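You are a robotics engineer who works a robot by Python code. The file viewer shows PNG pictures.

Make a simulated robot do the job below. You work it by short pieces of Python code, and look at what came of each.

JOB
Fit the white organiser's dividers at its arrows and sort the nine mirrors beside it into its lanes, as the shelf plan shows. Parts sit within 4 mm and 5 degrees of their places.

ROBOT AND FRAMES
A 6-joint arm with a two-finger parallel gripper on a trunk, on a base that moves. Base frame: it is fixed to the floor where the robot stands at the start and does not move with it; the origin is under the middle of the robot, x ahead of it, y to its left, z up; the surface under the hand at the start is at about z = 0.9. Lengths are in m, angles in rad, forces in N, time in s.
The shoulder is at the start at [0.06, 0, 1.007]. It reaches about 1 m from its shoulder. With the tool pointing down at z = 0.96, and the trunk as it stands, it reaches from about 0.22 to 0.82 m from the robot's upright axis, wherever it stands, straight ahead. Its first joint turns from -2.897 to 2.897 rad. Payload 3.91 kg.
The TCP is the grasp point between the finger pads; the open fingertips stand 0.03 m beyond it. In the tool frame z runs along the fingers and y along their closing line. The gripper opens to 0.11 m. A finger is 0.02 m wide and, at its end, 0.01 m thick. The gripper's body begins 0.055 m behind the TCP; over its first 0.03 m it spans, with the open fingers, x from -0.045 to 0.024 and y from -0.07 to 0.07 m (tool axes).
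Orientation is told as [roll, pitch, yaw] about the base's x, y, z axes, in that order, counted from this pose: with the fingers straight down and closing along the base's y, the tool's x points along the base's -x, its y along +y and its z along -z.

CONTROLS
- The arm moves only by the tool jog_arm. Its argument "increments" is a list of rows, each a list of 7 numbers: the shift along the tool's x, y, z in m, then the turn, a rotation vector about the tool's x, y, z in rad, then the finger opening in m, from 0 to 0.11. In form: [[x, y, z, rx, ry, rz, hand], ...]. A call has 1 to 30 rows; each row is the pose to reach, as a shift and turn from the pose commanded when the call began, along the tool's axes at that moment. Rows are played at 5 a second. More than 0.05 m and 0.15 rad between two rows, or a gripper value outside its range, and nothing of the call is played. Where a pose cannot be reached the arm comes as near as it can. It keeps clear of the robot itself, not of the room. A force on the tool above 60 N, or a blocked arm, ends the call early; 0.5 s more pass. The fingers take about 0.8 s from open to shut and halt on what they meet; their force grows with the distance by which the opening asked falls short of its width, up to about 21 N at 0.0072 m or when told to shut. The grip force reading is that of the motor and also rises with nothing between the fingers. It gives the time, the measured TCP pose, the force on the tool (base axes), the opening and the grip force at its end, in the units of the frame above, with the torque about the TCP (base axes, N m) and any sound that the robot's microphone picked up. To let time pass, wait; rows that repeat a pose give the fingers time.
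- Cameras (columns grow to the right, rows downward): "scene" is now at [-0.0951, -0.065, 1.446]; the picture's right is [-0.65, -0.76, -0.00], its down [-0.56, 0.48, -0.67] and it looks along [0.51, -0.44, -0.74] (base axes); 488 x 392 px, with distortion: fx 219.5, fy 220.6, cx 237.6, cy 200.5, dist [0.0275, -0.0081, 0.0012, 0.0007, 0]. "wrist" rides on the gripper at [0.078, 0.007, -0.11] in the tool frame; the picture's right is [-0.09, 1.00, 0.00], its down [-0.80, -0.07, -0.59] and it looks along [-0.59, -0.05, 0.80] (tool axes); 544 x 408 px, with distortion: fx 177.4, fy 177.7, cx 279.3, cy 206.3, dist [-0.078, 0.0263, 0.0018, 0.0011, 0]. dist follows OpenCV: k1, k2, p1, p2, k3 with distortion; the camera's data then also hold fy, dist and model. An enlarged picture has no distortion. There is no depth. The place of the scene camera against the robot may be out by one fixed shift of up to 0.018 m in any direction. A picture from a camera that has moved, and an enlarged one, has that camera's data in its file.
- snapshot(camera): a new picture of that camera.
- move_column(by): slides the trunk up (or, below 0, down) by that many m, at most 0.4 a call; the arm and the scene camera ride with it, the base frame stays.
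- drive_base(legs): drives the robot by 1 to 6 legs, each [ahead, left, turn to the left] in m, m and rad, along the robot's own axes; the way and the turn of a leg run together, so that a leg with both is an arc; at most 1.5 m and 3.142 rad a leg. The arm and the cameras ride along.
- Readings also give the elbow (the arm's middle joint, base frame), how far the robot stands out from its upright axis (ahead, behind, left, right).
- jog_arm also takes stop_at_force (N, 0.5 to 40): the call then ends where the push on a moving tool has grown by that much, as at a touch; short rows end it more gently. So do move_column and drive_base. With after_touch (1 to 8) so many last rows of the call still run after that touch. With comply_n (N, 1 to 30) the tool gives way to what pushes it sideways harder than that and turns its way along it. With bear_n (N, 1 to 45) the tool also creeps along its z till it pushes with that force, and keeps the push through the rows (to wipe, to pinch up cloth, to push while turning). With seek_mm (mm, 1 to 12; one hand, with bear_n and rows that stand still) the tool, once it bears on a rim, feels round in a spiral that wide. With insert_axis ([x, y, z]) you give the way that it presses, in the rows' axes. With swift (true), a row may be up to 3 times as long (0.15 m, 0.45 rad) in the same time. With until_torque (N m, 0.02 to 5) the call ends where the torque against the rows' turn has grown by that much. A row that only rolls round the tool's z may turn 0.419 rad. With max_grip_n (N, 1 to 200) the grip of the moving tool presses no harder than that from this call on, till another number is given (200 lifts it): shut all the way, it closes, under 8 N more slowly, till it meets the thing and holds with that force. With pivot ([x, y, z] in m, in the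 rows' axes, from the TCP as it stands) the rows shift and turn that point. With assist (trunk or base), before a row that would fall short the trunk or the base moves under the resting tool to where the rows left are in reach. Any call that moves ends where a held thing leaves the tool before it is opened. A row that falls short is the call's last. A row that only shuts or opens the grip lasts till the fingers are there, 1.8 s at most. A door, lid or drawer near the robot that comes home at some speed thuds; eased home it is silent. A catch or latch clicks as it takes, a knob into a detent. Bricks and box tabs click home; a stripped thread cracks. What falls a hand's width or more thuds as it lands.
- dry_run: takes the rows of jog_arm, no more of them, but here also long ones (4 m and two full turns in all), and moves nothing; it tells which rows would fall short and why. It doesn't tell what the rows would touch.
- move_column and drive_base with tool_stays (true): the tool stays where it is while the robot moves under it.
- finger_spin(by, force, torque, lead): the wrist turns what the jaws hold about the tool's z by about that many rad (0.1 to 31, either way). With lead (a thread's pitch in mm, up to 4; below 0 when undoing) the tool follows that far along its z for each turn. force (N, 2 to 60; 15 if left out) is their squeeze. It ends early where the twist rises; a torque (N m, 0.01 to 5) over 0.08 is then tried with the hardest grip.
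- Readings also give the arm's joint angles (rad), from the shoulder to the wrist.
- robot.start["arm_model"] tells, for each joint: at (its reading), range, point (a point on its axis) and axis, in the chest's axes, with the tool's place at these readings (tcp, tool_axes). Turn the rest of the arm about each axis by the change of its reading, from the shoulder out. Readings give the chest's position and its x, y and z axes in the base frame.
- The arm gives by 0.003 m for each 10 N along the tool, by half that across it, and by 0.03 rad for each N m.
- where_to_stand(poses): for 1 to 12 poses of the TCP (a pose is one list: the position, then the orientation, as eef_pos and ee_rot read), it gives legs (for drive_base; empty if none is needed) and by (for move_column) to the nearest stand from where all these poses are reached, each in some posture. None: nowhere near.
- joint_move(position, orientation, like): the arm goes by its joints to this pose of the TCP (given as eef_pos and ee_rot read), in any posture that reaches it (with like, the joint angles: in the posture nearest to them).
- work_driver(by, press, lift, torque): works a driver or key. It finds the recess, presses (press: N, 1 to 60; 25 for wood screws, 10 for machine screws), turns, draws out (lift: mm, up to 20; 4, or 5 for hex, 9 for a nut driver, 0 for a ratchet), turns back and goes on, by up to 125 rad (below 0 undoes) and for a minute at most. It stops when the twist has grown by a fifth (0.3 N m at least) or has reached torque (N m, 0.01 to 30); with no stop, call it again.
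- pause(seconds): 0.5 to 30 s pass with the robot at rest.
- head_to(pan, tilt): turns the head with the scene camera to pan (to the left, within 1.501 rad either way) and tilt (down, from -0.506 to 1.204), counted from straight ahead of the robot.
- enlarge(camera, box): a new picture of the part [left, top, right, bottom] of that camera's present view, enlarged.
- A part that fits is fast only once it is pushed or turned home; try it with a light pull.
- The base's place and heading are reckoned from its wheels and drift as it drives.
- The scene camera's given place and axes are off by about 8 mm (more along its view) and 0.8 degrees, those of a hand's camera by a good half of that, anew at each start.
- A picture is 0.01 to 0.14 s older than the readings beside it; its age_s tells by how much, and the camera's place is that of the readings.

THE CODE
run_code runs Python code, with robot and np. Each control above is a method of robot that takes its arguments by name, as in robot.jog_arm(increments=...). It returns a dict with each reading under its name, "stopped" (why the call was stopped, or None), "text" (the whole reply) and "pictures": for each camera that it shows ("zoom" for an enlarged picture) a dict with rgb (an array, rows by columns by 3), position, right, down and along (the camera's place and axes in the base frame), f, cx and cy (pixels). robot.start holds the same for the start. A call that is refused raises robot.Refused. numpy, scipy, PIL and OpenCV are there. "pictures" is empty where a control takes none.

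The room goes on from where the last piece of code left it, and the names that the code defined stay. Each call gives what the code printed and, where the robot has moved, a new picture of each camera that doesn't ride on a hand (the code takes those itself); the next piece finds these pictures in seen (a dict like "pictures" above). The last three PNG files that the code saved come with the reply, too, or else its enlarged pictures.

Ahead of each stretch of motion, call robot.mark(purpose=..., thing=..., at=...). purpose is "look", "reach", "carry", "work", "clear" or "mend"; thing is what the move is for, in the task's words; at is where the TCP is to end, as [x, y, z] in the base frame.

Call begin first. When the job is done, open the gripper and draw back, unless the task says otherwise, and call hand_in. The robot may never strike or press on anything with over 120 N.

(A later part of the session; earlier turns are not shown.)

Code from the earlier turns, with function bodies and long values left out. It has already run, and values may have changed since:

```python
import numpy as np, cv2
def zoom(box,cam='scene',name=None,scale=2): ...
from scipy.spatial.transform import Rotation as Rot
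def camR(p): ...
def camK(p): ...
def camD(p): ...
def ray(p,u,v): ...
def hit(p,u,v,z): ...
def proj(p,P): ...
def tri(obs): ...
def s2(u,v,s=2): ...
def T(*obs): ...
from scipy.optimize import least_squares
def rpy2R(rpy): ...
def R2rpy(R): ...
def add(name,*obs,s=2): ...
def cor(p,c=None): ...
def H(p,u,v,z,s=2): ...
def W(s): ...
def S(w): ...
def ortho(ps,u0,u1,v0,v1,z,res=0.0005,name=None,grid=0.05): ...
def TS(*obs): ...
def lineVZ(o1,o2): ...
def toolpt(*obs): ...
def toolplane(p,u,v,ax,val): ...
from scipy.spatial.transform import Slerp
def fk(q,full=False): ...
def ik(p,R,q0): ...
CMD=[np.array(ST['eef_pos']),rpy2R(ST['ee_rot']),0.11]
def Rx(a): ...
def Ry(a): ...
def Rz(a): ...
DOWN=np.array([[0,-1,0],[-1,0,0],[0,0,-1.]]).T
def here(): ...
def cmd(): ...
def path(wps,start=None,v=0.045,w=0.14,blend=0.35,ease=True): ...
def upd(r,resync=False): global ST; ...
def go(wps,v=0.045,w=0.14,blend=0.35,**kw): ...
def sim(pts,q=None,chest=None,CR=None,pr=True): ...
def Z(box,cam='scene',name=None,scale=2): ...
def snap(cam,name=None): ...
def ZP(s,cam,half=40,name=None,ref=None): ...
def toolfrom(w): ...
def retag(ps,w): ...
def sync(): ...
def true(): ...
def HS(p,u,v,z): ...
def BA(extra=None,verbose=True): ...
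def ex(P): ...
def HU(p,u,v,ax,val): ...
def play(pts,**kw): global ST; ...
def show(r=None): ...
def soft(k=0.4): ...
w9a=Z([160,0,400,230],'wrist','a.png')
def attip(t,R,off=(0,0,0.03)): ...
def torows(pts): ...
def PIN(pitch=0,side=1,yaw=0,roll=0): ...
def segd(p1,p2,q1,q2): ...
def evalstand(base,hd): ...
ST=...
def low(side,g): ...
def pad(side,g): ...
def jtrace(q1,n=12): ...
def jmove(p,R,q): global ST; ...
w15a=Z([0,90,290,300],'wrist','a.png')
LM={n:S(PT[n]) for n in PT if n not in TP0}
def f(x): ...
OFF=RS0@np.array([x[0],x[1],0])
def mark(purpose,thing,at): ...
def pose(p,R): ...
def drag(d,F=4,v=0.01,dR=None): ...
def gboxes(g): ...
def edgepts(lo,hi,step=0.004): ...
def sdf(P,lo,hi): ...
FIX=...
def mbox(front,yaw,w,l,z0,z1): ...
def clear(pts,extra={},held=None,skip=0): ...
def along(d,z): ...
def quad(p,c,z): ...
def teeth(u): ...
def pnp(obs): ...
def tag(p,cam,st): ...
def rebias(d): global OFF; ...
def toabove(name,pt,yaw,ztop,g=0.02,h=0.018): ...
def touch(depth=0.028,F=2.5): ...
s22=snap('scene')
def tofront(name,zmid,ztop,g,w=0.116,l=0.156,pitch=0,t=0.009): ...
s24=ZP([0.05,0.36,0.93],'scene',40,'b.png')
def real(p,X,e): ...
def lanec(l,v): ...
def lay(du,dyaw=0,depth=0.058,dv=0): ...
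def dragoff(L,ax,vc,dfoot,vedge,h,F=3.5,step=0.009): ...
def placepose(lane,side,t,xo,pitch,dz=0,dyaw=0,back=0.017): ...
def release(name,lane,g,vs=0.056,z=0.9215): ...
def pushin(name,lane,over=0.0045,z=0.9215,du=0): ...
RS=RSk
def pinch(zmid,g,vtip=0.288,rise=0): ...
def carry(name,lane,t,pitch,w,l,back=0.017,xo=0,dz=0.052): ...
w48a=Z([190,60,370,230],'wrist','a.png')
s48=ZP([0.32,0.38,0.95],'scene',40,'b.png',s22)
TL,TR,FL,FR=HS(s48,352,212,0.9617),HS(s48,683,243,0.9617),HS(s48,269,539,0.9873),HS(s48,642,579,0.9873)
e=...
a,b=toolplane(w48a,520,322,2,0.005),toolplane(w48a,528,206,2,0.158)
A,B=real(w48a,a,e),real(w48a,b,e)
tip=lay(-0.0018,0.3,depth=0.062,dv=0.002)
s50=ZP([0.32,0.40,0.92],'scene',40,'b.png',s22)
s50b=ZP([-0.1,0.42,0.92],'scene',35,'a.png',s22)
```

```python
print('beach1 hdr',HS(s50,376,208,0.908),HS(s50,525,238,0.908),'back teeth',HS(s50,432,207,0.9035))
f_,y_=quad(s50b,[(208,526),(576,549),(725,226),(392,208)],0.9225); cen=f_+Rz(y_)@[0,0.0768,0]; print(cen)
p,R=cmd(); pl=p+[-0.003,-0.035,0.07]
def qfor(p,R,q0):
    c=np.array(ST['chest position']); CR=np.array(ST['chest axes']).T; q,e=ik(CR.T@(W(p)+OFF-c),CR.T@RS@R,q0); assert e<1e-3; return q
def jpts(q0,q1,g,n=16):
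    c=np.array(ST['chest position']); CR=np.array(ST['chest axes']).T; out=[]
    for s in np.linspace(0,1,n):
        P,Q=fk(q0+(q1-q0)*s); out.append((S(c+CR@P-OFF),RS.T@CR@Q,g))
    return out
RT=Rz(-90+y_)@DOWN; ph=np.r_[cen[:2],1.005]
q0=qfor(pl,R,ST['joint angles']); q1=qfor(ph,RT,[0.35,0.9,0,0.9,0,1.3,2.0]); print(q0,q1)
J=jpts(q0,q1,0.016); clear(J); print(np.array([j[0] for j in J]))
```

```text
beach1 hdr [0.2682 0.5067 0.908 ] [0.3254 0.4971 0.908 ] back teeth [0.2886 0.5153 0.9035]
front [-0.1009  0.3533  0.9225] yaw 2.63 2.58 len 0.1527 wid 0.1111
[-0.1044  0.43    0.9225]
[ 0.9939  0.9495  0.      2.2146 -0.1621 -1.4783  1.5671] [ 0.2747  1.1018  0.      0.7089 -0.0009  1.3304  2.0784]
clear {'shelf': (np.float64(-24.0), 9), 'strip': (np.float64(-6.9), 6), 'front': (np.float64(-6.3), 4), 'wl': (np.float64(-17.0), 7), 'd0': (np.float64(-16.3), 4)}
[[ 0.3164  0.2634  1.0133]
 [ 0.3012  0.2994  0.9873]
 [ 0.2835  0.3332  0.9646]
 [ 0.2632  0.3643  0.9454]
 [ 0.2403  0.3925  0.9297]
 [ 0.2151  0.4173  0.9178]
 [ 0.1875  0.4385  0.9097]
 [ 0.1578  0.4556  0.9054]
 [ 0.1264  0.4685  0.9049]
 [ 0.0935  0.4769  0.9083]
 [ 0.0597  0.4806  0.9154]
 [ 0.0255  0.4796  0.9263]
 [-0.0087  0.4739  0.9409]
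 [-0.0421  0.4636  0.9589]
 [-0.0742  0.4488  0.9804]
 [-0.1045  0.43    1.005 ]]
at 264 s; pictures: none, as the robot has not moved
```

```python
def swing(wps,q1,j5first=True,s0=0.1,s1=0.92):
    # TCP along wps; wrist joints blended to q1 so that the wrist pitch crosses zero in the arm's plane
    c=np.array(ST['chest position']); CR=np.array(ST['chest axes']).T
    p0,Rr=cmd(); q0=qfor(p0,Rr,ST['joint angles'])
    fine=path([(w_[0],Rr,*w_[2:]) for w_ in wps],v=0.01,ease=False); n=len(fine); q=q0.copy(); out=[]; Qs=[]
    Pf=np.array([p0]*6+[f[0] for f in fine]+[fine[-1][0]]*6); Pf=np.array([Pf[i:i+7].mean(0) for i in range(len(Pf)-6)]); G=np.interp(np.linspace(0,1,len(Pf)),np.linspace(0,1,n),[f[2] for f in fine])
    sm=lambda x:(lambda y:0.5*y+0.5*y*y*(3-2*y))(np.clip(x,0,1))
    for i,(P,g) in enumerate(zip(Pf,G)):
        s=sm(((i+1)/len(Pf)-s0)/(s1-s0)); q[4:]=q0[4:]+(q1[4:]-q0[4:])*s
        def f(x):
            qq=q.copy(); qq[[0,1,3]]=x; return fk(qq)[0]-CR.T@(W(P)+OFF-c)
        q[[0,1,3]]=least_squares(f,q[[0,1,3]]).x; out.append((P,RS.T@CR@fk(q)[1],g)); Qs.append(q.copy())
    L=[(p0,Rr,CMD[2])]+out
    cost=np.r_[0,np.cumsum([max(np.linalg.norm(b[0]-a[0])/0.045,Rot.from_matrix(a[1].T@b[1]).magnitude()/0.135,1e-4) for a,b in zip(L,L[1:])])]
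    m=int(np.ceil(cost[-1]+1)); stp=np.ones(m); stp[0]=stp[-1]=0.5; sl=Slerp(cost,Rot.from_matrix([a[1] for a in L])); X=np.array([np.r_[a[0],a[2]] for a in L]); res=[]
    for t in np.minimum(np.cumsum(stp)/stp.sum()*cost[-1],cost[-1]):
        x=np.array([np.interp(t,cost,X[:,k]) for k in range(4)]); res.append((x[:3],sl(t).as_matrix(),float(np.clip(x[3],0,0.11))))
    res[-1]=(np.array(wps[-1][0],float),wps[-1][1],wps[-1][2]); return res
ph=np.r_[cen[:2],0.972]; q1=qfor(ph,RT,[0.35,0.9,0,0.9,0,1.3,2.0]); print(q1)
pts=swing([(p+[-0.003,-0.02,0.08],R,0.016),([-0.06,0.425,1.04],RT,0.11),(ph,RT,0.11)],q1)
print(len(pts)); clear(pts,{'m':mbox(f_[:2]-[0,0.03],y_,.117,.185,.898,.924)},skip=1); print(sim(pts).round(2))
print(robot.dry_run(increments=torows(pts))['text'])
```

```text
[ 0.2747  1.1384  0.      0.7312 -0.0009  1.2715  2.0784]
15
clear {'m': (np.float64(18.0), 14)}
n 15 min [ 0.27  0.64  0.71 -0.14 -1.52  1.56  0.  ] max [ 0.97  1.15  2.15 -0.    1.28  2.08  0.  ] step [0.09 0.15 0.2  0.04 0.24 0.09 0.  ]
[[ 0.97  1.11  2.08 -0.14 -1.52  1.56  0.  ]
 [ 0.96  0.96  2.15 -0.14 -1.41  1.58  0.  ]
 [ 0.89  0.83  2.15 -0.12 -1.18  1.62  0.  ]
 [ 0.8   0.76  2.11 -0.11 -0.96  1.66  0.  ]
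 [ 0.72  0.7   2.05 -0.1  -0.72  1.71  0.  ]
 [ 0.65  0.66  1.96 -0.09 -0.48  1.75  0.  ]
 [ 0.59  0.64  1.87 -0.07 -0.24  1.79  0.  ]
 [ 0.53  0.65  1.75 -0.03 -0.    1.81  0.  ]
 [ 0.48  0.67  1.63 -0.06  0.22  1.89  0.  ]
 [ 0.44  0.72  1.48 -0.05  0.45  1.93  0.  ]
 [ 0.39  0.78  1.31 -0.03  0.68  1.97  0.  ]
 [ 0.35  0.87  1.1  -0.02  0.92  2.01  0.  ]
 [ 0.31  0.98  0.9  -0.01  1.13  2.05  0.  ]
 [ 0.29  1.11  0.74 -0.    1.28  2.08  0.  ]
 [ 0.27  1.15  0.71 -0.    1.28  2.08  0.  ]]
every row is in reach
at 264 s; pictures: scene
```

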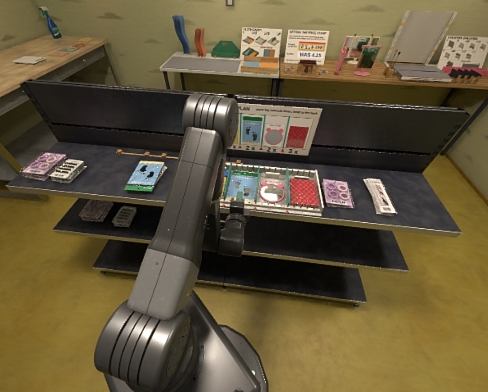

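```python
pts=swing([(p+[-0.003,-0.02,0.085],R,0.016),([-0.06,0.425,1.045],RT,0.11),(ph,RT,0.11)],q1,s0=0.15); Q=sim(pts); print(Q[:,4].round(2))
assert clear(pts,skip=1)>0.01 and 'every' in robot.dry_run(increments=torows(pts))['text']
mark('reach','second beach mirror',ph-[0,0,0.018]); r=play(pts)
w51=snap('wrist','a.png'); s51=ZP([-0.1,0.42,0.94],'scene',40,'b.png',s22)
```

```text
n 15 min [ 0.27  0.64  0.71 -0.14 -1.52  1.56  0.  ] max [ 0.97  1.15  2.15 -0.    1.28  2.08  0.  ] step [0.09 0.14 0.21 0.03 0.25 0.08 0.  ]
[-1.52 -1.51 -1.29 -1.06 -0.82 -0.57 -0.31 -0.06  0.17  0.41  0.65  0.9   1.12  1.28  1.28]
clear {}
t 267.8 S [-0.1038  0.4297  0.9732] dcmd [ 0.7 -0.3  1.2] [-0.14 -0.1  -0.21] F [ 0.5 -0.6  0. ] T [-0.02  0.03  0.01] w 0.1087 0.1 q [0.28 1.13 0.74 0.   1.27 2.08] chest [ 0.2522 -0.2421  1.106 ]
at 268 s; pictures: scene, a.png, b.png
```

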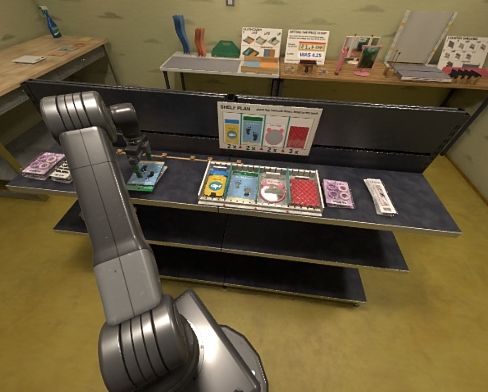

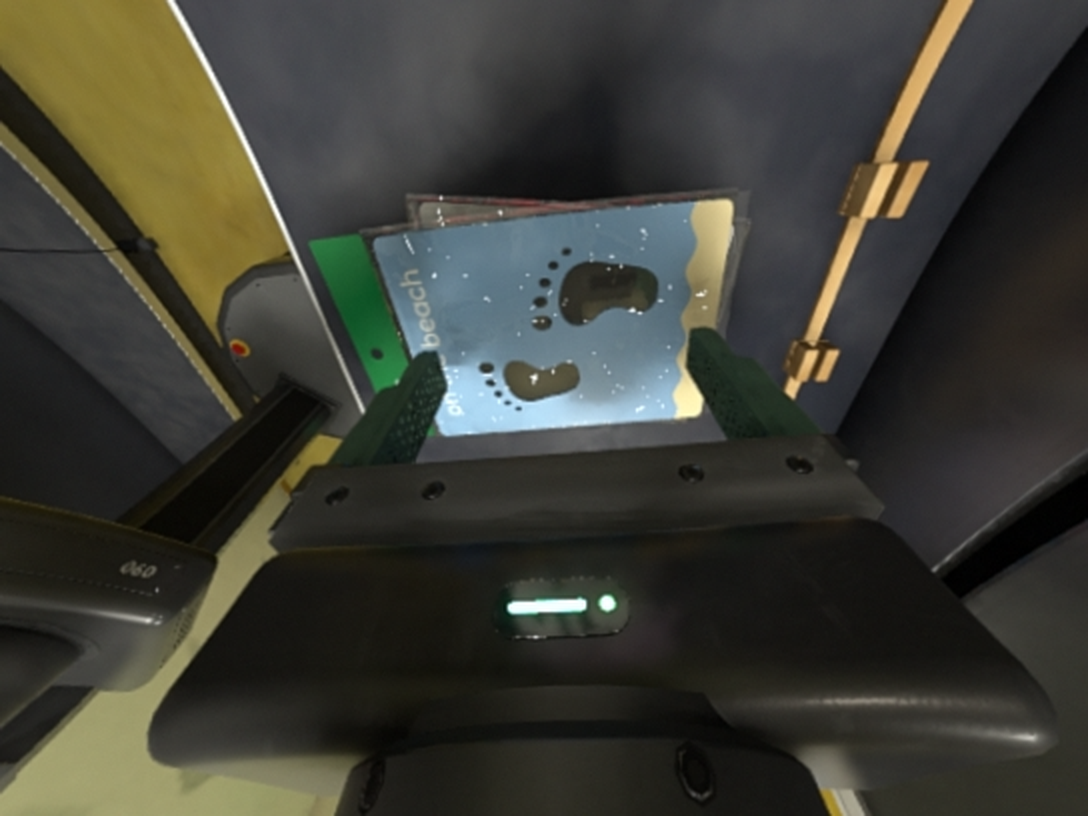

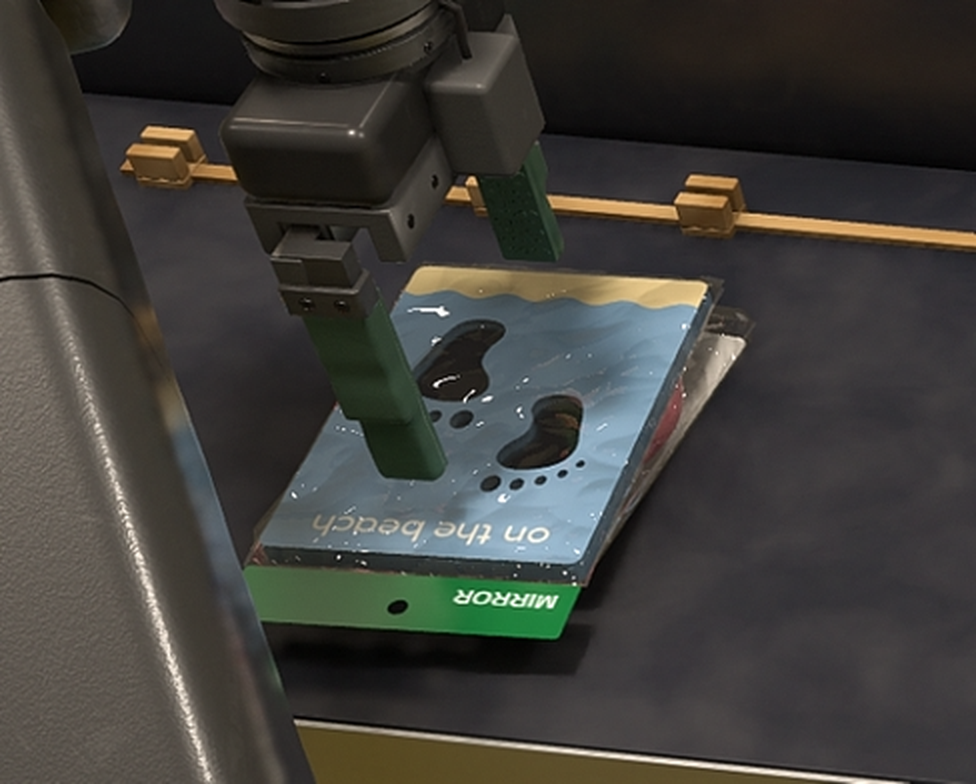

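```python
import inspect
print(true())
```

```text
(array([-0.1038,  0.4297,  0.9732]), array([[-0.9991, -0.0423,  0.0018],
       [-0.0423,  0.9991, -0.0025],
       [-0.0017, -0.0026, -1.    ]]))
at 268 s; pictures: none, as the robot has not moved
```

```python
print(FIX.keys())
w=snap('wrist','w.png'); s=snap('scene','s.png'); z=Z([190,60,370,230],'wrist','z.png')
```

```text
dict_keys(['shelf', 'strip', 'front', 'wl', 'wr', 'back', 'd0', 'd1', 'd2'])
at 268 s; pictures: w.png, s.png, z.png
```

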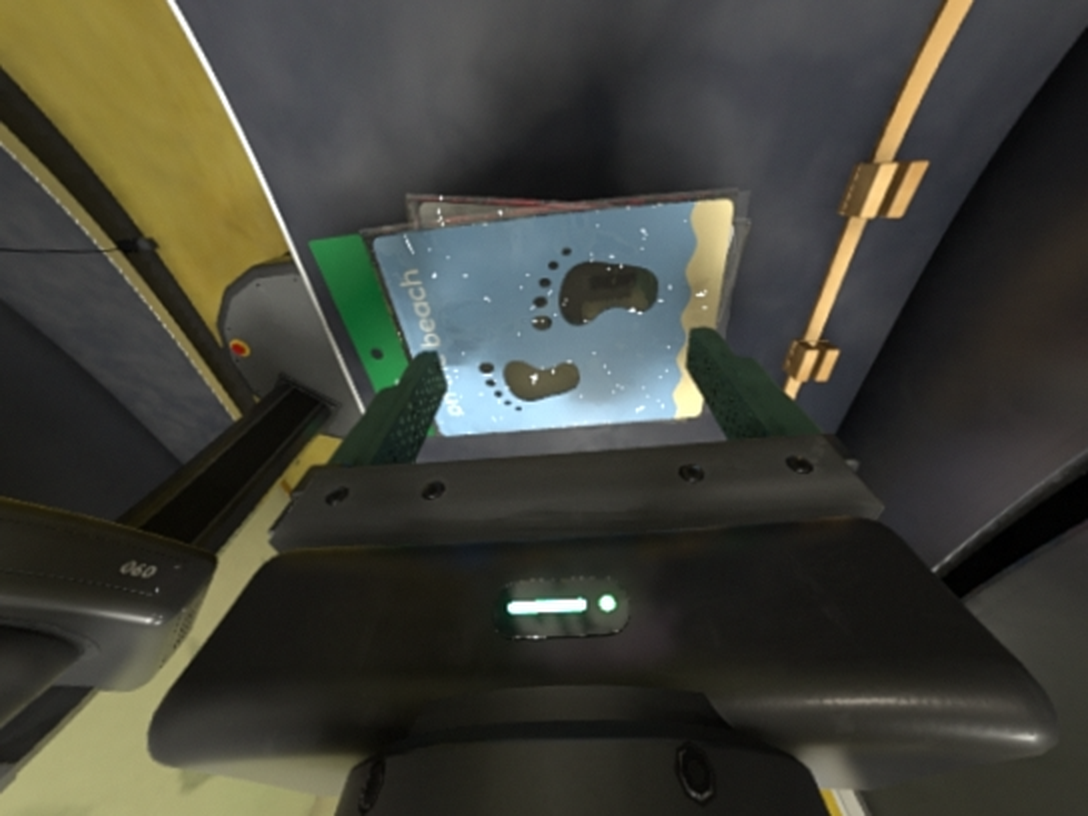

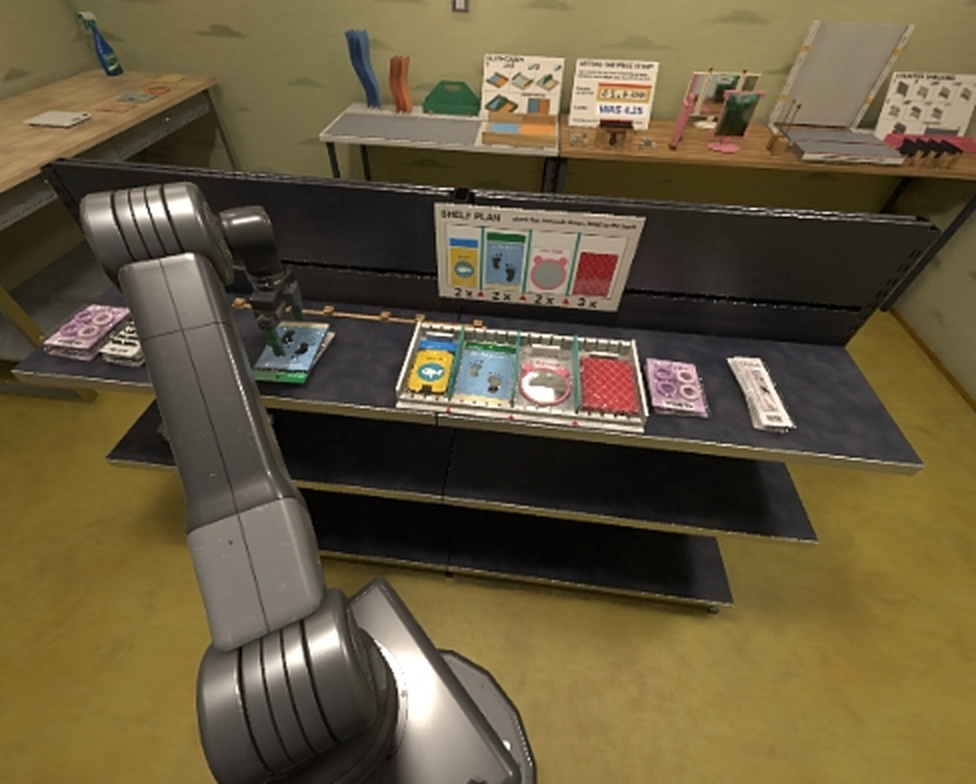

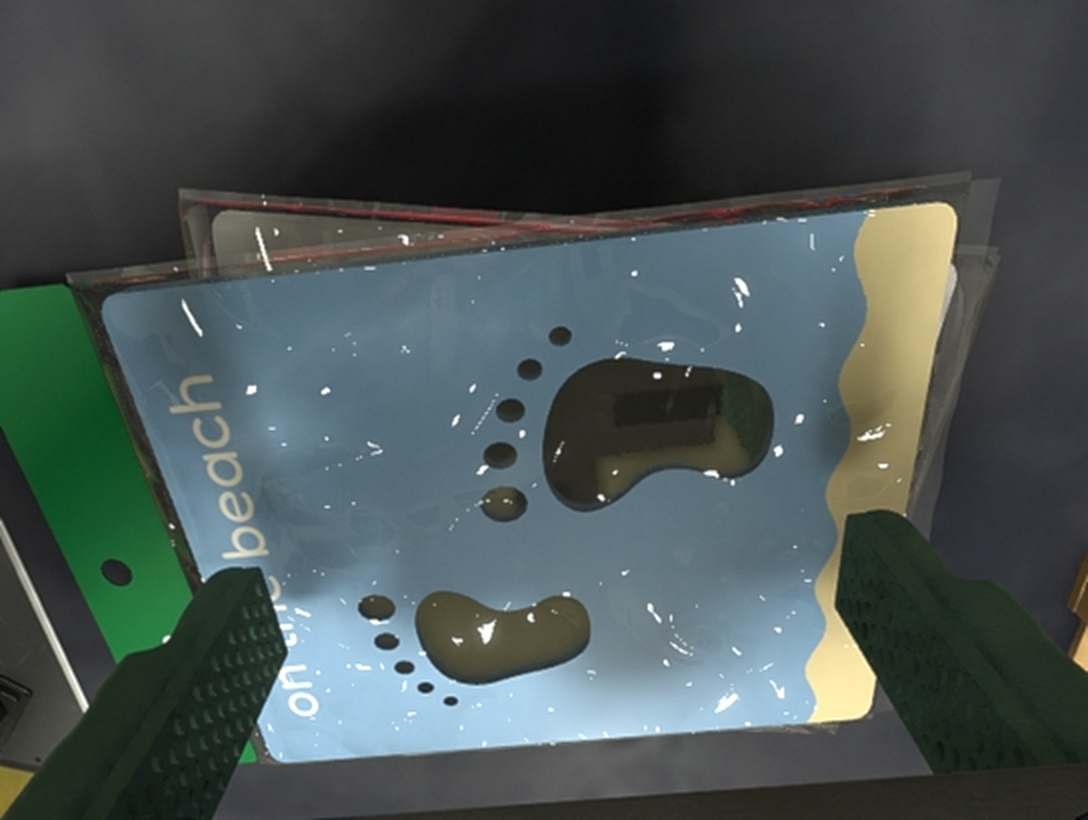

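```python
p,R=cmd(); print(p,CMD[2])
r=go([(p+[0,0,-0.026],R,0.11)],v=0.004,stop_at_force=3)
print(r['stopped']); z=Z([190,60,370,230],'wrist','z.png')
```

```text
[-0.1044  0.43    0.972 ] 0.11
t 269.9 S [-0.1041  0.43    0.9535] dcmd [ 0.4  0.  -0. ] [-0.14 -0.1  -0.16] F [0.5 0.6 0.7] T [0.02 0.02 0.  ] w 0.1085 0.0 q [0.28 1.16 0.75 0.   1.23 2.08] chest [ 0.2522 -0.2421  1.1059]
    ["stopped in row 8: the force on the tool changed by as much as was asked; the commanded pose now lies on the row's line, as far along as the tool got"]
stopped in row 8: the force on the tool changed by as much as was asked; the commanded pose now lies on the row's line, as far along as the tool got
at 270 s; pictures: scene, z.png
```

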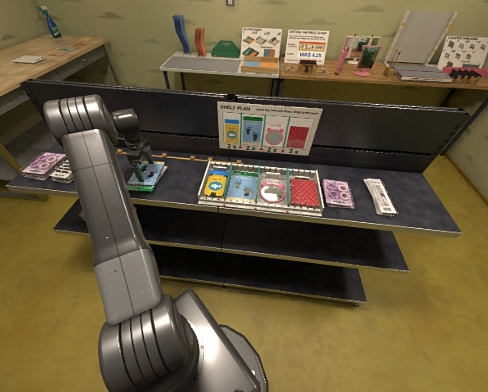

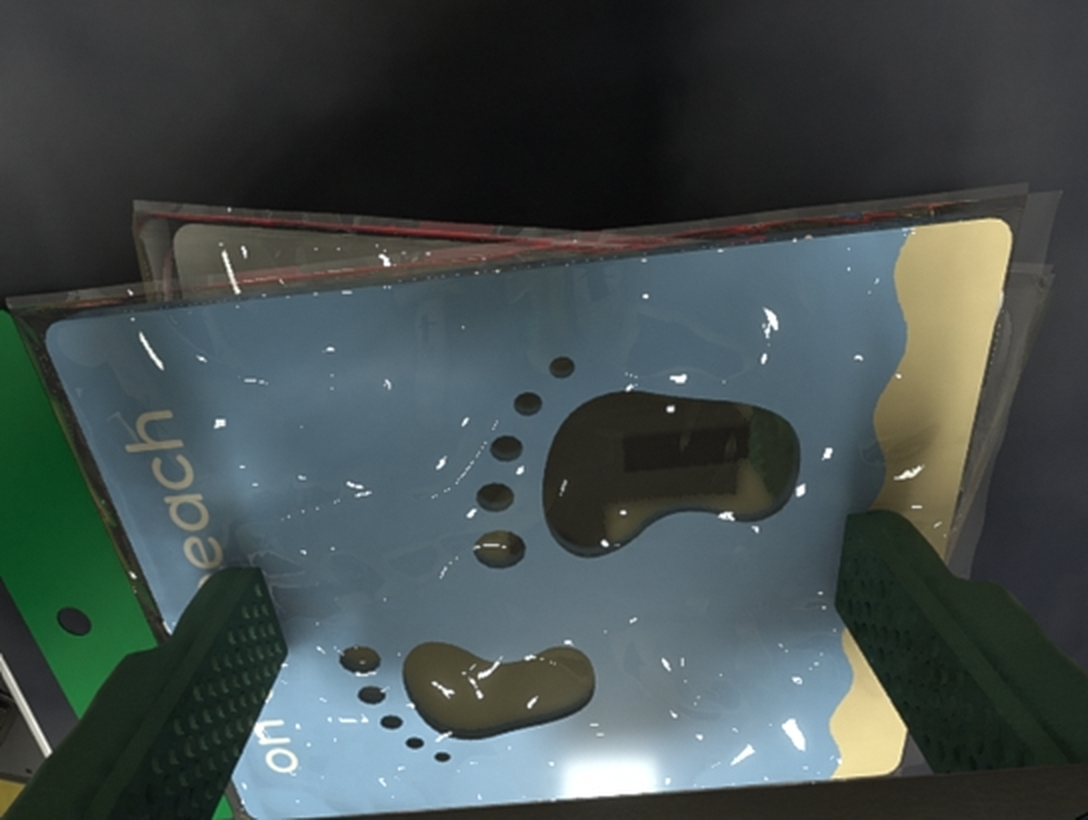

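```python
p,R=cmd(); R0t=R.copy()
def twist(deg,d=(0,0,0),F=10,step=0.14):
    p,R=cmd(); n=int(np.ceil(abs(np.radians(deg))/step))+1; st=np.ones(n); st[0]=st[-1]=0.5; ss=np.cumsum(st)/st.sum()
    pts=[(p+np.array(d)*s,Rz(deg*s)@R,CMD[2]) for s in ss]; sim(pts)
    return pts
mark('work','turn the second beach mirror round on the pile',p)
pts=[(p,R,0.11)]+twist(60)
r=play(pts,bear_n=10); CMD[0][2]=true()[0][2]
z=Z([170,40,390,230],'wrist','z.png'); z2=ZP([-0.104,0.43,0.92],'scene',45,'z2.png',ref=s22)
```

```text
n 9 min [0.28 1.17 0.72 0.   1.25 1.03 0.  ] max [0.28 1.17 0.72 0.   1.25 2.01 0.  ] step [0.   0.   0.   0.   0.   0.13 0.  ]
t 272.2 S [-0.1035  0.4304  0.9527] dcmd [ 0.9  0.4 -0.8] [ 0.09 -0.16 -0.55] F [ 0.4 -0.3  9.8] T [-0.07 -0.06 -0.28] w 0.1087 0.1 q [0.28 1.16 0.74 0.   1.24 1.03] chest [ 0.2517 -0.2435  1.1068]
at 272 s; pictures: scene, z.png, z2.png
```

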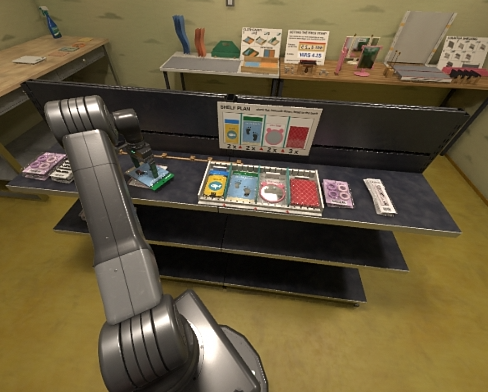

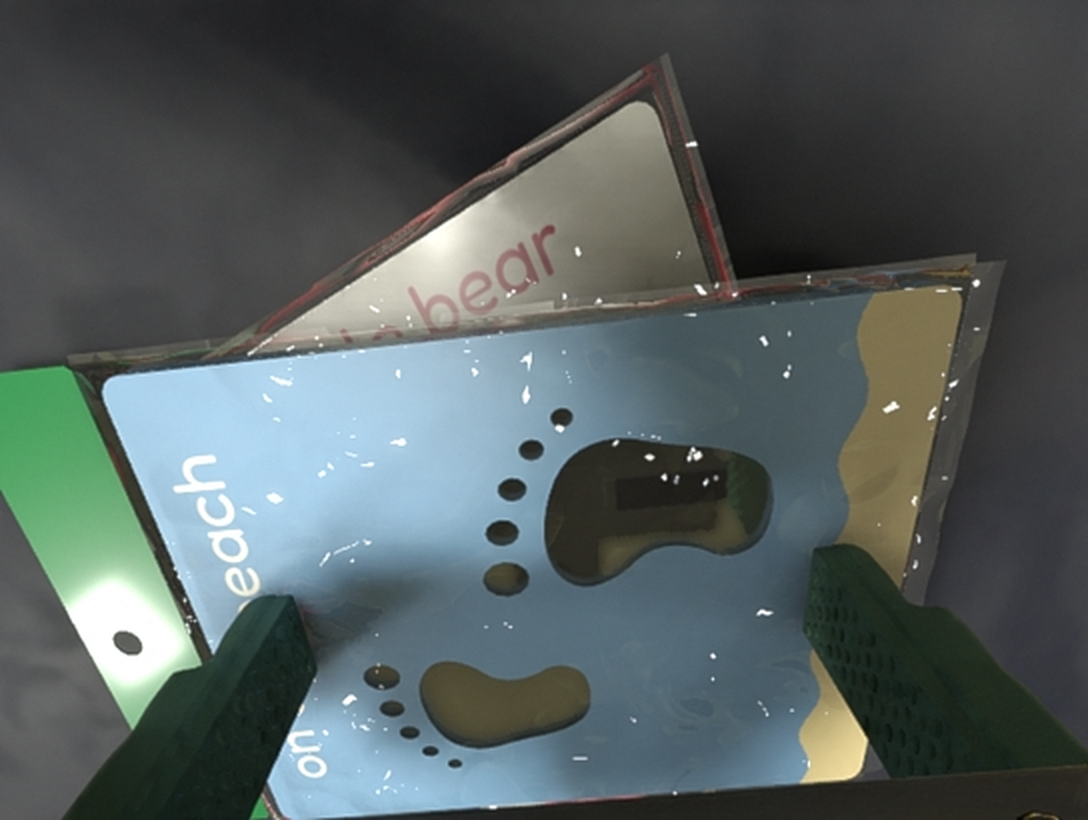

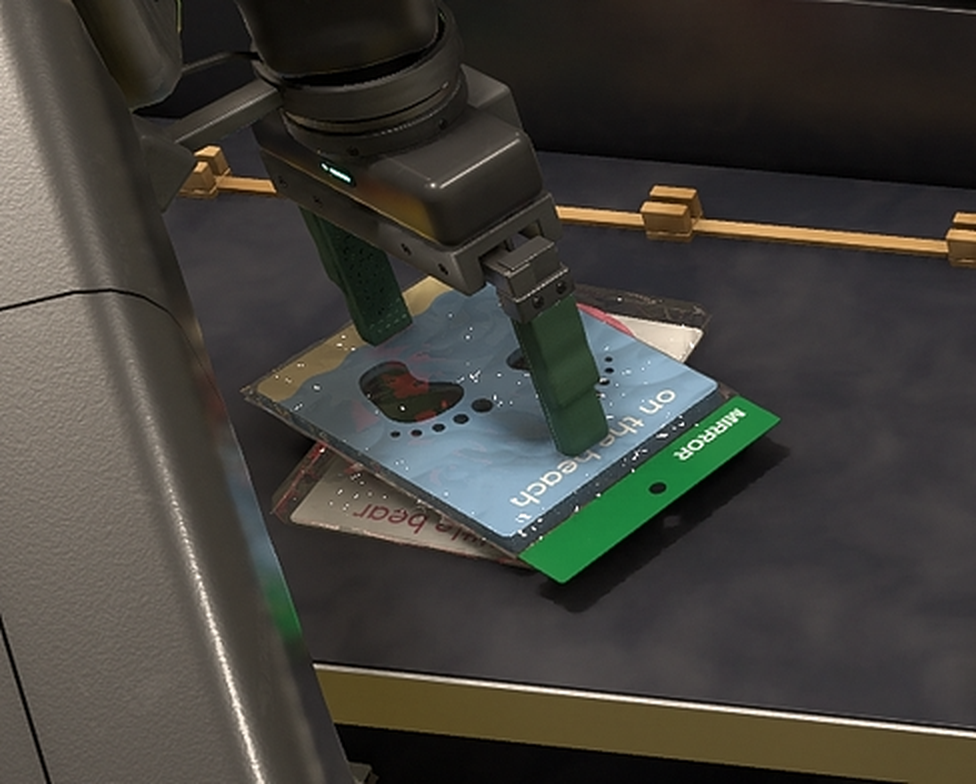

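```python
p,R=cmd(); Re=Rz(177.4)@R0t; pe=np.array([-0.1044,0.368,p[2]])
mark('work','turn the second beach mirror and slide it to the shelf edge',pe)
pts=path([(p+[0,-0.006,0],Re,0.11),(pe,Re,0.11)],v=0.011,w=0.14)
sim(pts)
r=play(pts,bear_n=8); CMD[0][2]=true()[0][2]
z=Z([170,40,390,230],'wrist','z.png'); z2=ZP([-0.104,0.38,0.92],'scene',45,'z2.png',ref=s22)
```

```text
n 21 min [ 0.23  1.05  0.72  0.    1.11 -1.    0.  ] max [0.28 1.17 0.98 0.   1.25 0.96 0.  ] step [0.01 0.02 0.05 0.   0.03 0.14 0.  ]
t 276.8 S [-0.1043  0.371   0.9521] dcmd [ 0.1  3.  -0.7] [ 0.29  0.16 -0.2 ] F [-0.6  1.5  8.9] T [-0.02 -0.05  0.02] w 0.1087 0.1 q [ 0.23  1.04  1.    0.    1.09 -0.97] chest [ 0.2516 -0.2435  1.1068]
at 277 s; pictures: scene, z.png, z2.png
```

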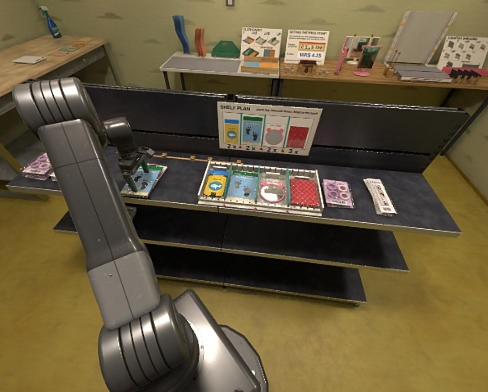

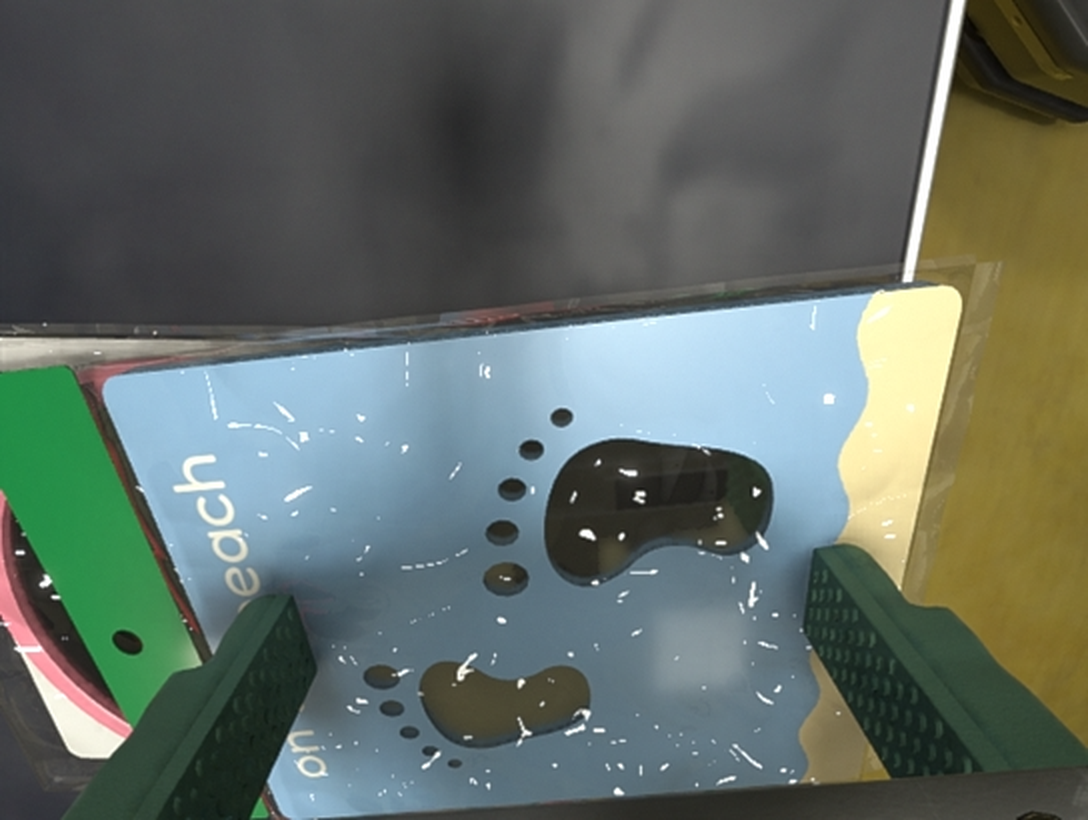

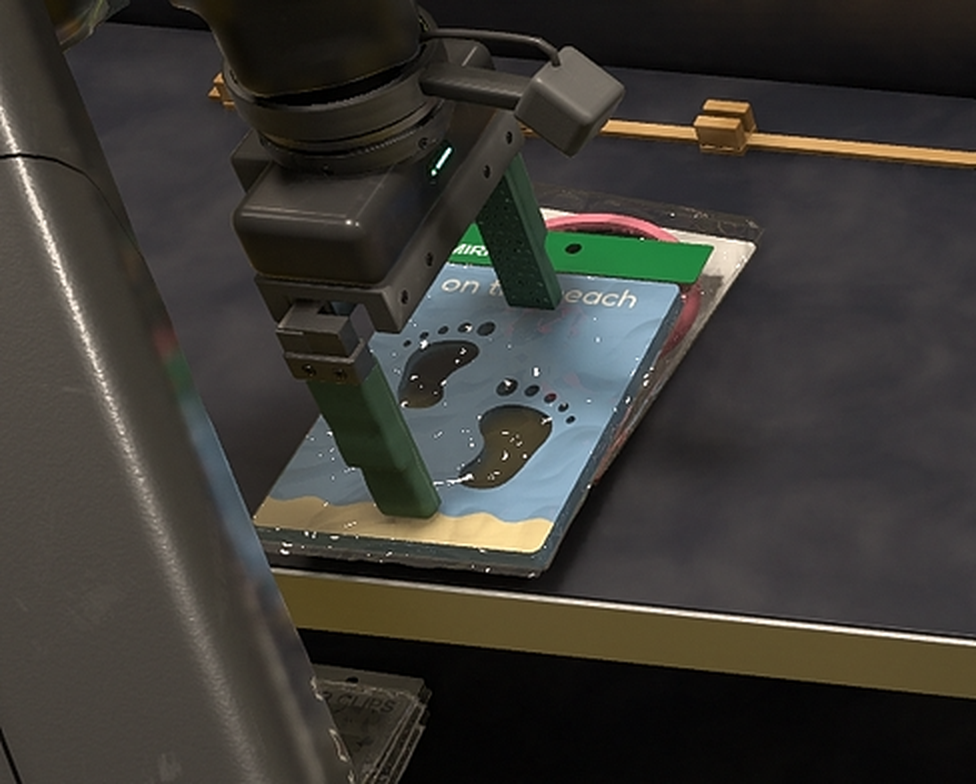

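```python
for nm,uv in dict(FR=(966,284),BR=(98,377),F2=(906,575),B2=(272,800)).items(): print(nm,HS(z,*uv,0.922))
print('rail',HS(z,908,280,0.898),HS(z,957,10,0.898))
for nm,uv in dict(FR=(542,553),FL=(250,524),BR=(680,285)).items(): print(nm,HS(z2,*uv,0.922))
print('bear BR',HS(z2,756,241,0.901),HS(z2,760,210,0.913),'FR bottom',HS(z2,598,484,0.899), 'rail',HS(z2,500,596,0.898))
print(true(),cmd(),ST['joint angles'])
```

```text
FR [-0.0494  0.2965  0.922 ]
BR [-0.0491  0.4484  0.922 ]
F2 [-0.1027  0.2957  0.922 ]
B2 [-0.1529  0.4504  0.922 ]
rail [-0.0511  0.2962  0.898 ] [-0.0129  0.2959  0.898 ]
FR [-0.0495  0.2961  0.922 ]
FL [-0.1618  0.2965  0.922 ]
BR [-0.0512  0.449   0.922 ]
bear BR [-0.0422  0.5047  0.901 ] [-0.0399  0.5113  0.913 ] FR bottom [-0.0566  0.3546  0.899 ] rail [-0.0718  0.2935  0.898 ]
(array([-0.1043,  0.371 ,  0.9521]), array([[ 1.    , -0.0031, -0.0028],
       [-0.003 , -1.    ,  0.005 ],
       [-0.0028, -0.005 , -1.    ]])) (array([-0.1044,  0.368 ,  0.9521]), array([[ 1.    ,  0.0005,  0.    ],
       [ 0.0005, -1.    ,  0.    ],
       [ 0.    ,  0.    , -1.    ]])) [0.23, 1.038, 0.0, 1.005, 0.0, 1.094, -0.97]
at 277 s; pictures: none, as the robot has not moved
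```

```python
p,R=cmd()
r=go([(p+[0,-0.005,0],R,0.11)],v=0.005,bear_n=6); CMD[0][2]=true()[0][2]
z=Z([170,40,390,230],'wrist','z.png')
for nm,uv in dict(FR=(966,284),BR=(98,377),F2=(906,575)).items(): print(nm,HS(z,*uv,0.922))
side=1; yaw=0.0; ax=Rz(yaw)@np.array([0,1.,0]); fc=np.array([-0.105,HS(z,906,575,0.922)[1]])
g=0.016; zmid=0.918; RH=PIN(0,side,yaw); pe=attip(along(-0.018,zmid),RH)
q1=qfor(pe,RH,[-0.1,1.25,0,1.7,0.9,-1.45,-1.7]); print(q1)
p,R=cmd()
wps=[(p+[0,-0.004,0.03],R,0.10),([p[0],0.27,0.985],R,0.03),(pe+[0,-0.008,0.022],RH,g),(pe,RH,g)]
pts=swing(wps,q1,s0=0.1,s1=0.9); Q=sim(pts); print(Q.round(2))
clear(pts,{'m':mbox(fc,yaw,0.117,0.184,0.9135,0.9235)},skip=1)
print(robot.dry_run(increments=torows(pts))['text'])
```

```text
t 277.8 S [-0.1032  0.3646  0.9521] dcmd [1.2 1.6 0. ] [ 0.22  0.11 -0.22] F [-0.1  1.5  6.5] T [ 0.02 -0.06  0.03] w 0.1087 0.1 q [ 0.22  1.03  1.03 -0.    1.08 -0.96] chest [ 0.2515 -0.2433  1.1068]
FR [-0.0483  0.29    0.922 ]
BR [-0.0479  0.442   0.922 ]
F2 [-0.1016  0.2893  0.922 ]
[-0.1784  1.2378  0.      1.624   1.0238 -1.4233 -1.8078]
n 15 min [-0.17  0.77  1.05  0.02 -1.42 -1.82  0.  ] max [ 0.24  1.24  1.79  1.02  1.03 -0.99  0.  ] step [0.06 0.08 0.12 0.15 0.22 0.13 0.  ]
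[[ 0.23  1.    1.05  0.02  1.03 -0.99  0.  ]
 [ 0.24  0.94  1.16  0.09  0.87 -1.04  0.  ]
 [ 0.24  0.88  1.27  0.16  0.69 -1.1   0.  ]
 [ 0.24  0.83  1.39  0.24  0.49 -1.16  0.  ]
 [ 0.22  0.79  1.5   0.32  0.28 -1.23  0.  ]
 [ 0.18  0.77  1.6   0.39  0.06 -1.29  0.  ]
 [ 0.14  0.77  1.68  0.54 -0.15 -1.42  0.  ]
 [ 0.09  0.79  1.74  0.6  -0.36 -1.47  0.  ]
 [ 0.03  0.83  1.78  0.68 -0.56 -1.53  0.  ]
 [-0.03  0.88  1.79  0.75 -0.75 -1.59  0.  ]
 [-0.08  0.95  1.78  0.82 -0.92 -1.65  0.  ]
 [-0.12  1.03  1.76  0.89 -1.08 -1.7   0.  ]
 [-0.15  1.11  1.71  0.95 -1.23 -1.75  0.  ]
 [-0.17  1.19  1.65  1.   -1.36 -1.8   0.  ]
 [-0.17  1.24  1.61  1.02 -1.42 -1.82  0.  ]]
clear {'shelf': (np.float64(17.8), 14), 'm': (np.float64(10.3), 1)}
every row is in reach
at 278 s; pictures: scene, z.png
```

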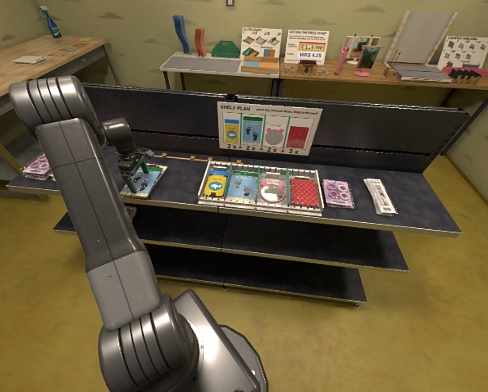

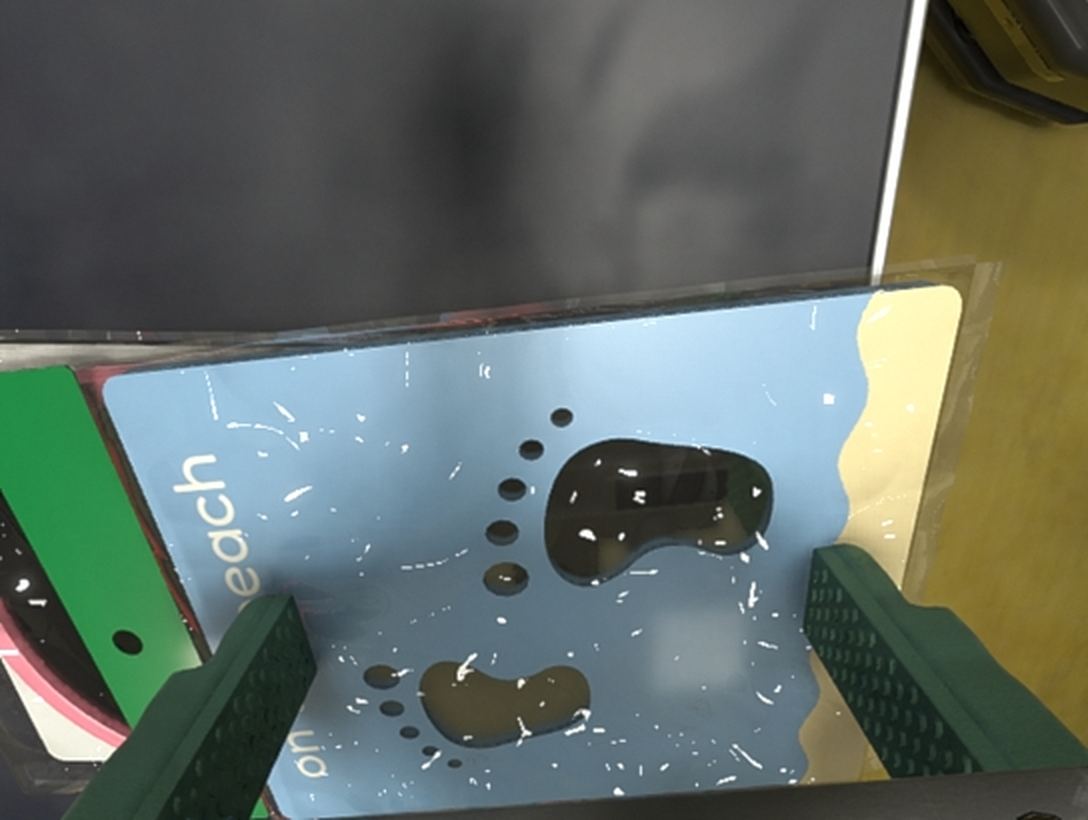

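```python
fc=np.array([-0.104,0.2895]); pe=attip(along(-0.018,zmid),RH); q1=qfor(pe,RH,q1)
p,R=cmd()
wps=[(p+[0,-0.003,0.04],R,0.10),([p[0],0.275,0.99],R,0.03),(pe+[0,-0.008,0.024],RH,g),(pe,RH,g)]
pts=swing(wps,q1,s0=0.14,s1=0.9)
pts=[(p+[0,0,0.008],R,0.11)]+pts
def fine2(pts):
    L=[(*cmd(),CMD[2])]+list(pts); o=[]
    for a,b in zip(L,L[1:]):
        o+= [((a[0]+b[0])/2,a[1]@Rot.from_rotvec(0.5*Rot.from_matrix(a[1].T@b[1]).as_rotvec()).as_matrix(),a[2]),b]
    return o
Q=sim(fine2(pts)); print([tuple(x[0].round(3)) for x in pts[:3]])
lag=[(a[0],a[1],pts[max(0,i-2)][2]) for i,a in enumerate(pts)]
c_=clear(lag,{'m':mbox(fc,yaw,0.117,0.184,0.9135,0.9235)},skip=1)
assert c_>0.006 and np.abs(np.diff(Q,axis=0)).max()<0.3
mark('reach','second beach mirror',attip(along(0.022,zmid),RH))
r=play(pts)
z=Z([220,110,340,210],'wrist','z.png'); z2=ZP([-0.104,0.33,0.92],'scene',40,'z2.png',ref=s22)
```

```text
n 34 min [-0.17  0.75  1.    0.   -1.42 -1.81  0.  ] max [ 0.24  1.24  1.79  1.02  1.11 -0.97  0.  ] step [0.03 0.04 0.06 0.31 0.13 0.32 0.  ]
[(np.float64(-0.104), np.float64(0.363), np.float64(0.96)), (np.float64(-0.104), np.float64(0.361), np.float64(0.968)), (np.float64(-0.104), np.float64(0.356), np.float64(0.978))]
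clear {'shelf': (np.float64(17.5), 16), 'm': (np.float64(12.1), 1)}
Traceback (most recent call last):
  File "code117", line 14, in <module>
    assert c_>0.006 and np.abs(np.diff(Q,axis=0)).max()<0.3
           ^^^^^^^^^^^^^^^^^^^^^^^^^^^^^^^^^^^^^^^^^^^^^^^^
AssertionError
at 278 s; pictures: none, as the robot has not moved
```

```python
src=inspect.getsource(swing).replace("q[4:]=q0[4:]+(q1[4:]-q0[4:])*s","q[4:]=q0[4:]+(q1[4:]-q0[4:])*s; sc=q0[5]/(q0[5]-q1[5]); k5=(sm((s-sc-0.06)/(0.94-sc)) if abs(q0[4])<abs(q1[4]) else sm(s/(sc-0.06))); q[4]=q0[4]+(q1[4]-q0[4])*k5").replace('def swing','def swing2')
exec(src)
pts=[(p+[0,0,0.008],R,0.11)]+swing2(wps,q1,s0=0.14,s1=0.9)
Q=sim(fine2(pts)); print(Q[1::2].round(2))
lag=[(a[0],a[1],pts[max(0,i-2)][2]) for i,a in enumerate(pts)]
c_=clear(lag,{'m':mbox(fc,yaw,0.117,0.184,0.9135,0.9235)},skip=1)
assert c_>0.006 and np.abs(np.diff(Q,axis=0)).max()<0.2
mark('reach','second beach mirror',attip(along(0.022,zmid),RH))
r=play(pts)
z=Z([220,110,340,210],'wrist','z.png'); z2=ZP([-0.104,0.33,0.92],'scene',40,'z2.png',ref=s22)
```

```text
n 34 min [-0.17  0.76  1.   -0.02 -1.42 -1.81  0.  ] max [ 0.22  1.24  1.85  1.02  1.11 -0.97  0.  ] step [0.03 0.04 0.06 0.09 0.11 0.07 0.  ]
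[[ 0.22  1.03  1.    0.    1.11 -0.97  0.  ]
 [ 0.22  1.    1.04  0.    1.06 -0.98  0.  ]
 [ 0.22  0.93  1.16  0.    0.89 -1.03  0.  ]
 [ 0.21  0.87  1.27  0.    0.72 -1.09  0.  ]
 [ 0.2   0.82  1.39 -0.    0.54 -1.15  0.  ]
 [ 0.19  0.79  1.5   0.    0.35 -1.22  0.  ]
 [ 0.17  0.77  1.6  -0.    0.16 -1.28  0.  ]
 [ 0.16  0.76  1.69 -0.   -0.04 -1.34  0.  ]
 [ 0.14  0.77  1.78  0.06 -0.25 -1.42  0.  ]
 [ 0.1   0.8   1.83  0.21 -0.46 -1.49  0.  ]
 [ 0.05  0.84  1.85  0.38 -0.64 -1.55  0.  ]
 [-0.01  0.9   1.85  0.54 -0.81 -1.61  0.  ]
 [-0.07  0.97  1.82  0.69 -0.96 -1.66  0.  ]
 [-0.11  1.04  1.78  0.82 -1.1  -1.71  0.  ]
 [-0.15  1.11  1.72  0.92 -1.24 -1.75  0.  ]
 [-0.17  1.19  1.66  1.   -1.37 -1.8   0.  ]
 [-0.17  1.24  1.61  1.02 -1.42 -1.81  0.  ]]
clear {'shelf': (np.float64(17.5), 16), 'm': (np.float64(12.1), 1)}
t 281.8 S [-0.1042  0.2408  0.917 ] dcmd [-0.2 -0.7 -1. ] [-0.04 -0.14  0.15] F [ 0.  -0.3 -0.1] T [0.01 0.02 0.02] w 0.0157 0.1 q [-0.18  1.24  1.63  1.02 -1.42 -1.8 ] chest [ 0.2502 -0.2443  1.107 ]
at 282 s; pictures: scene, z.png, z2.png
```

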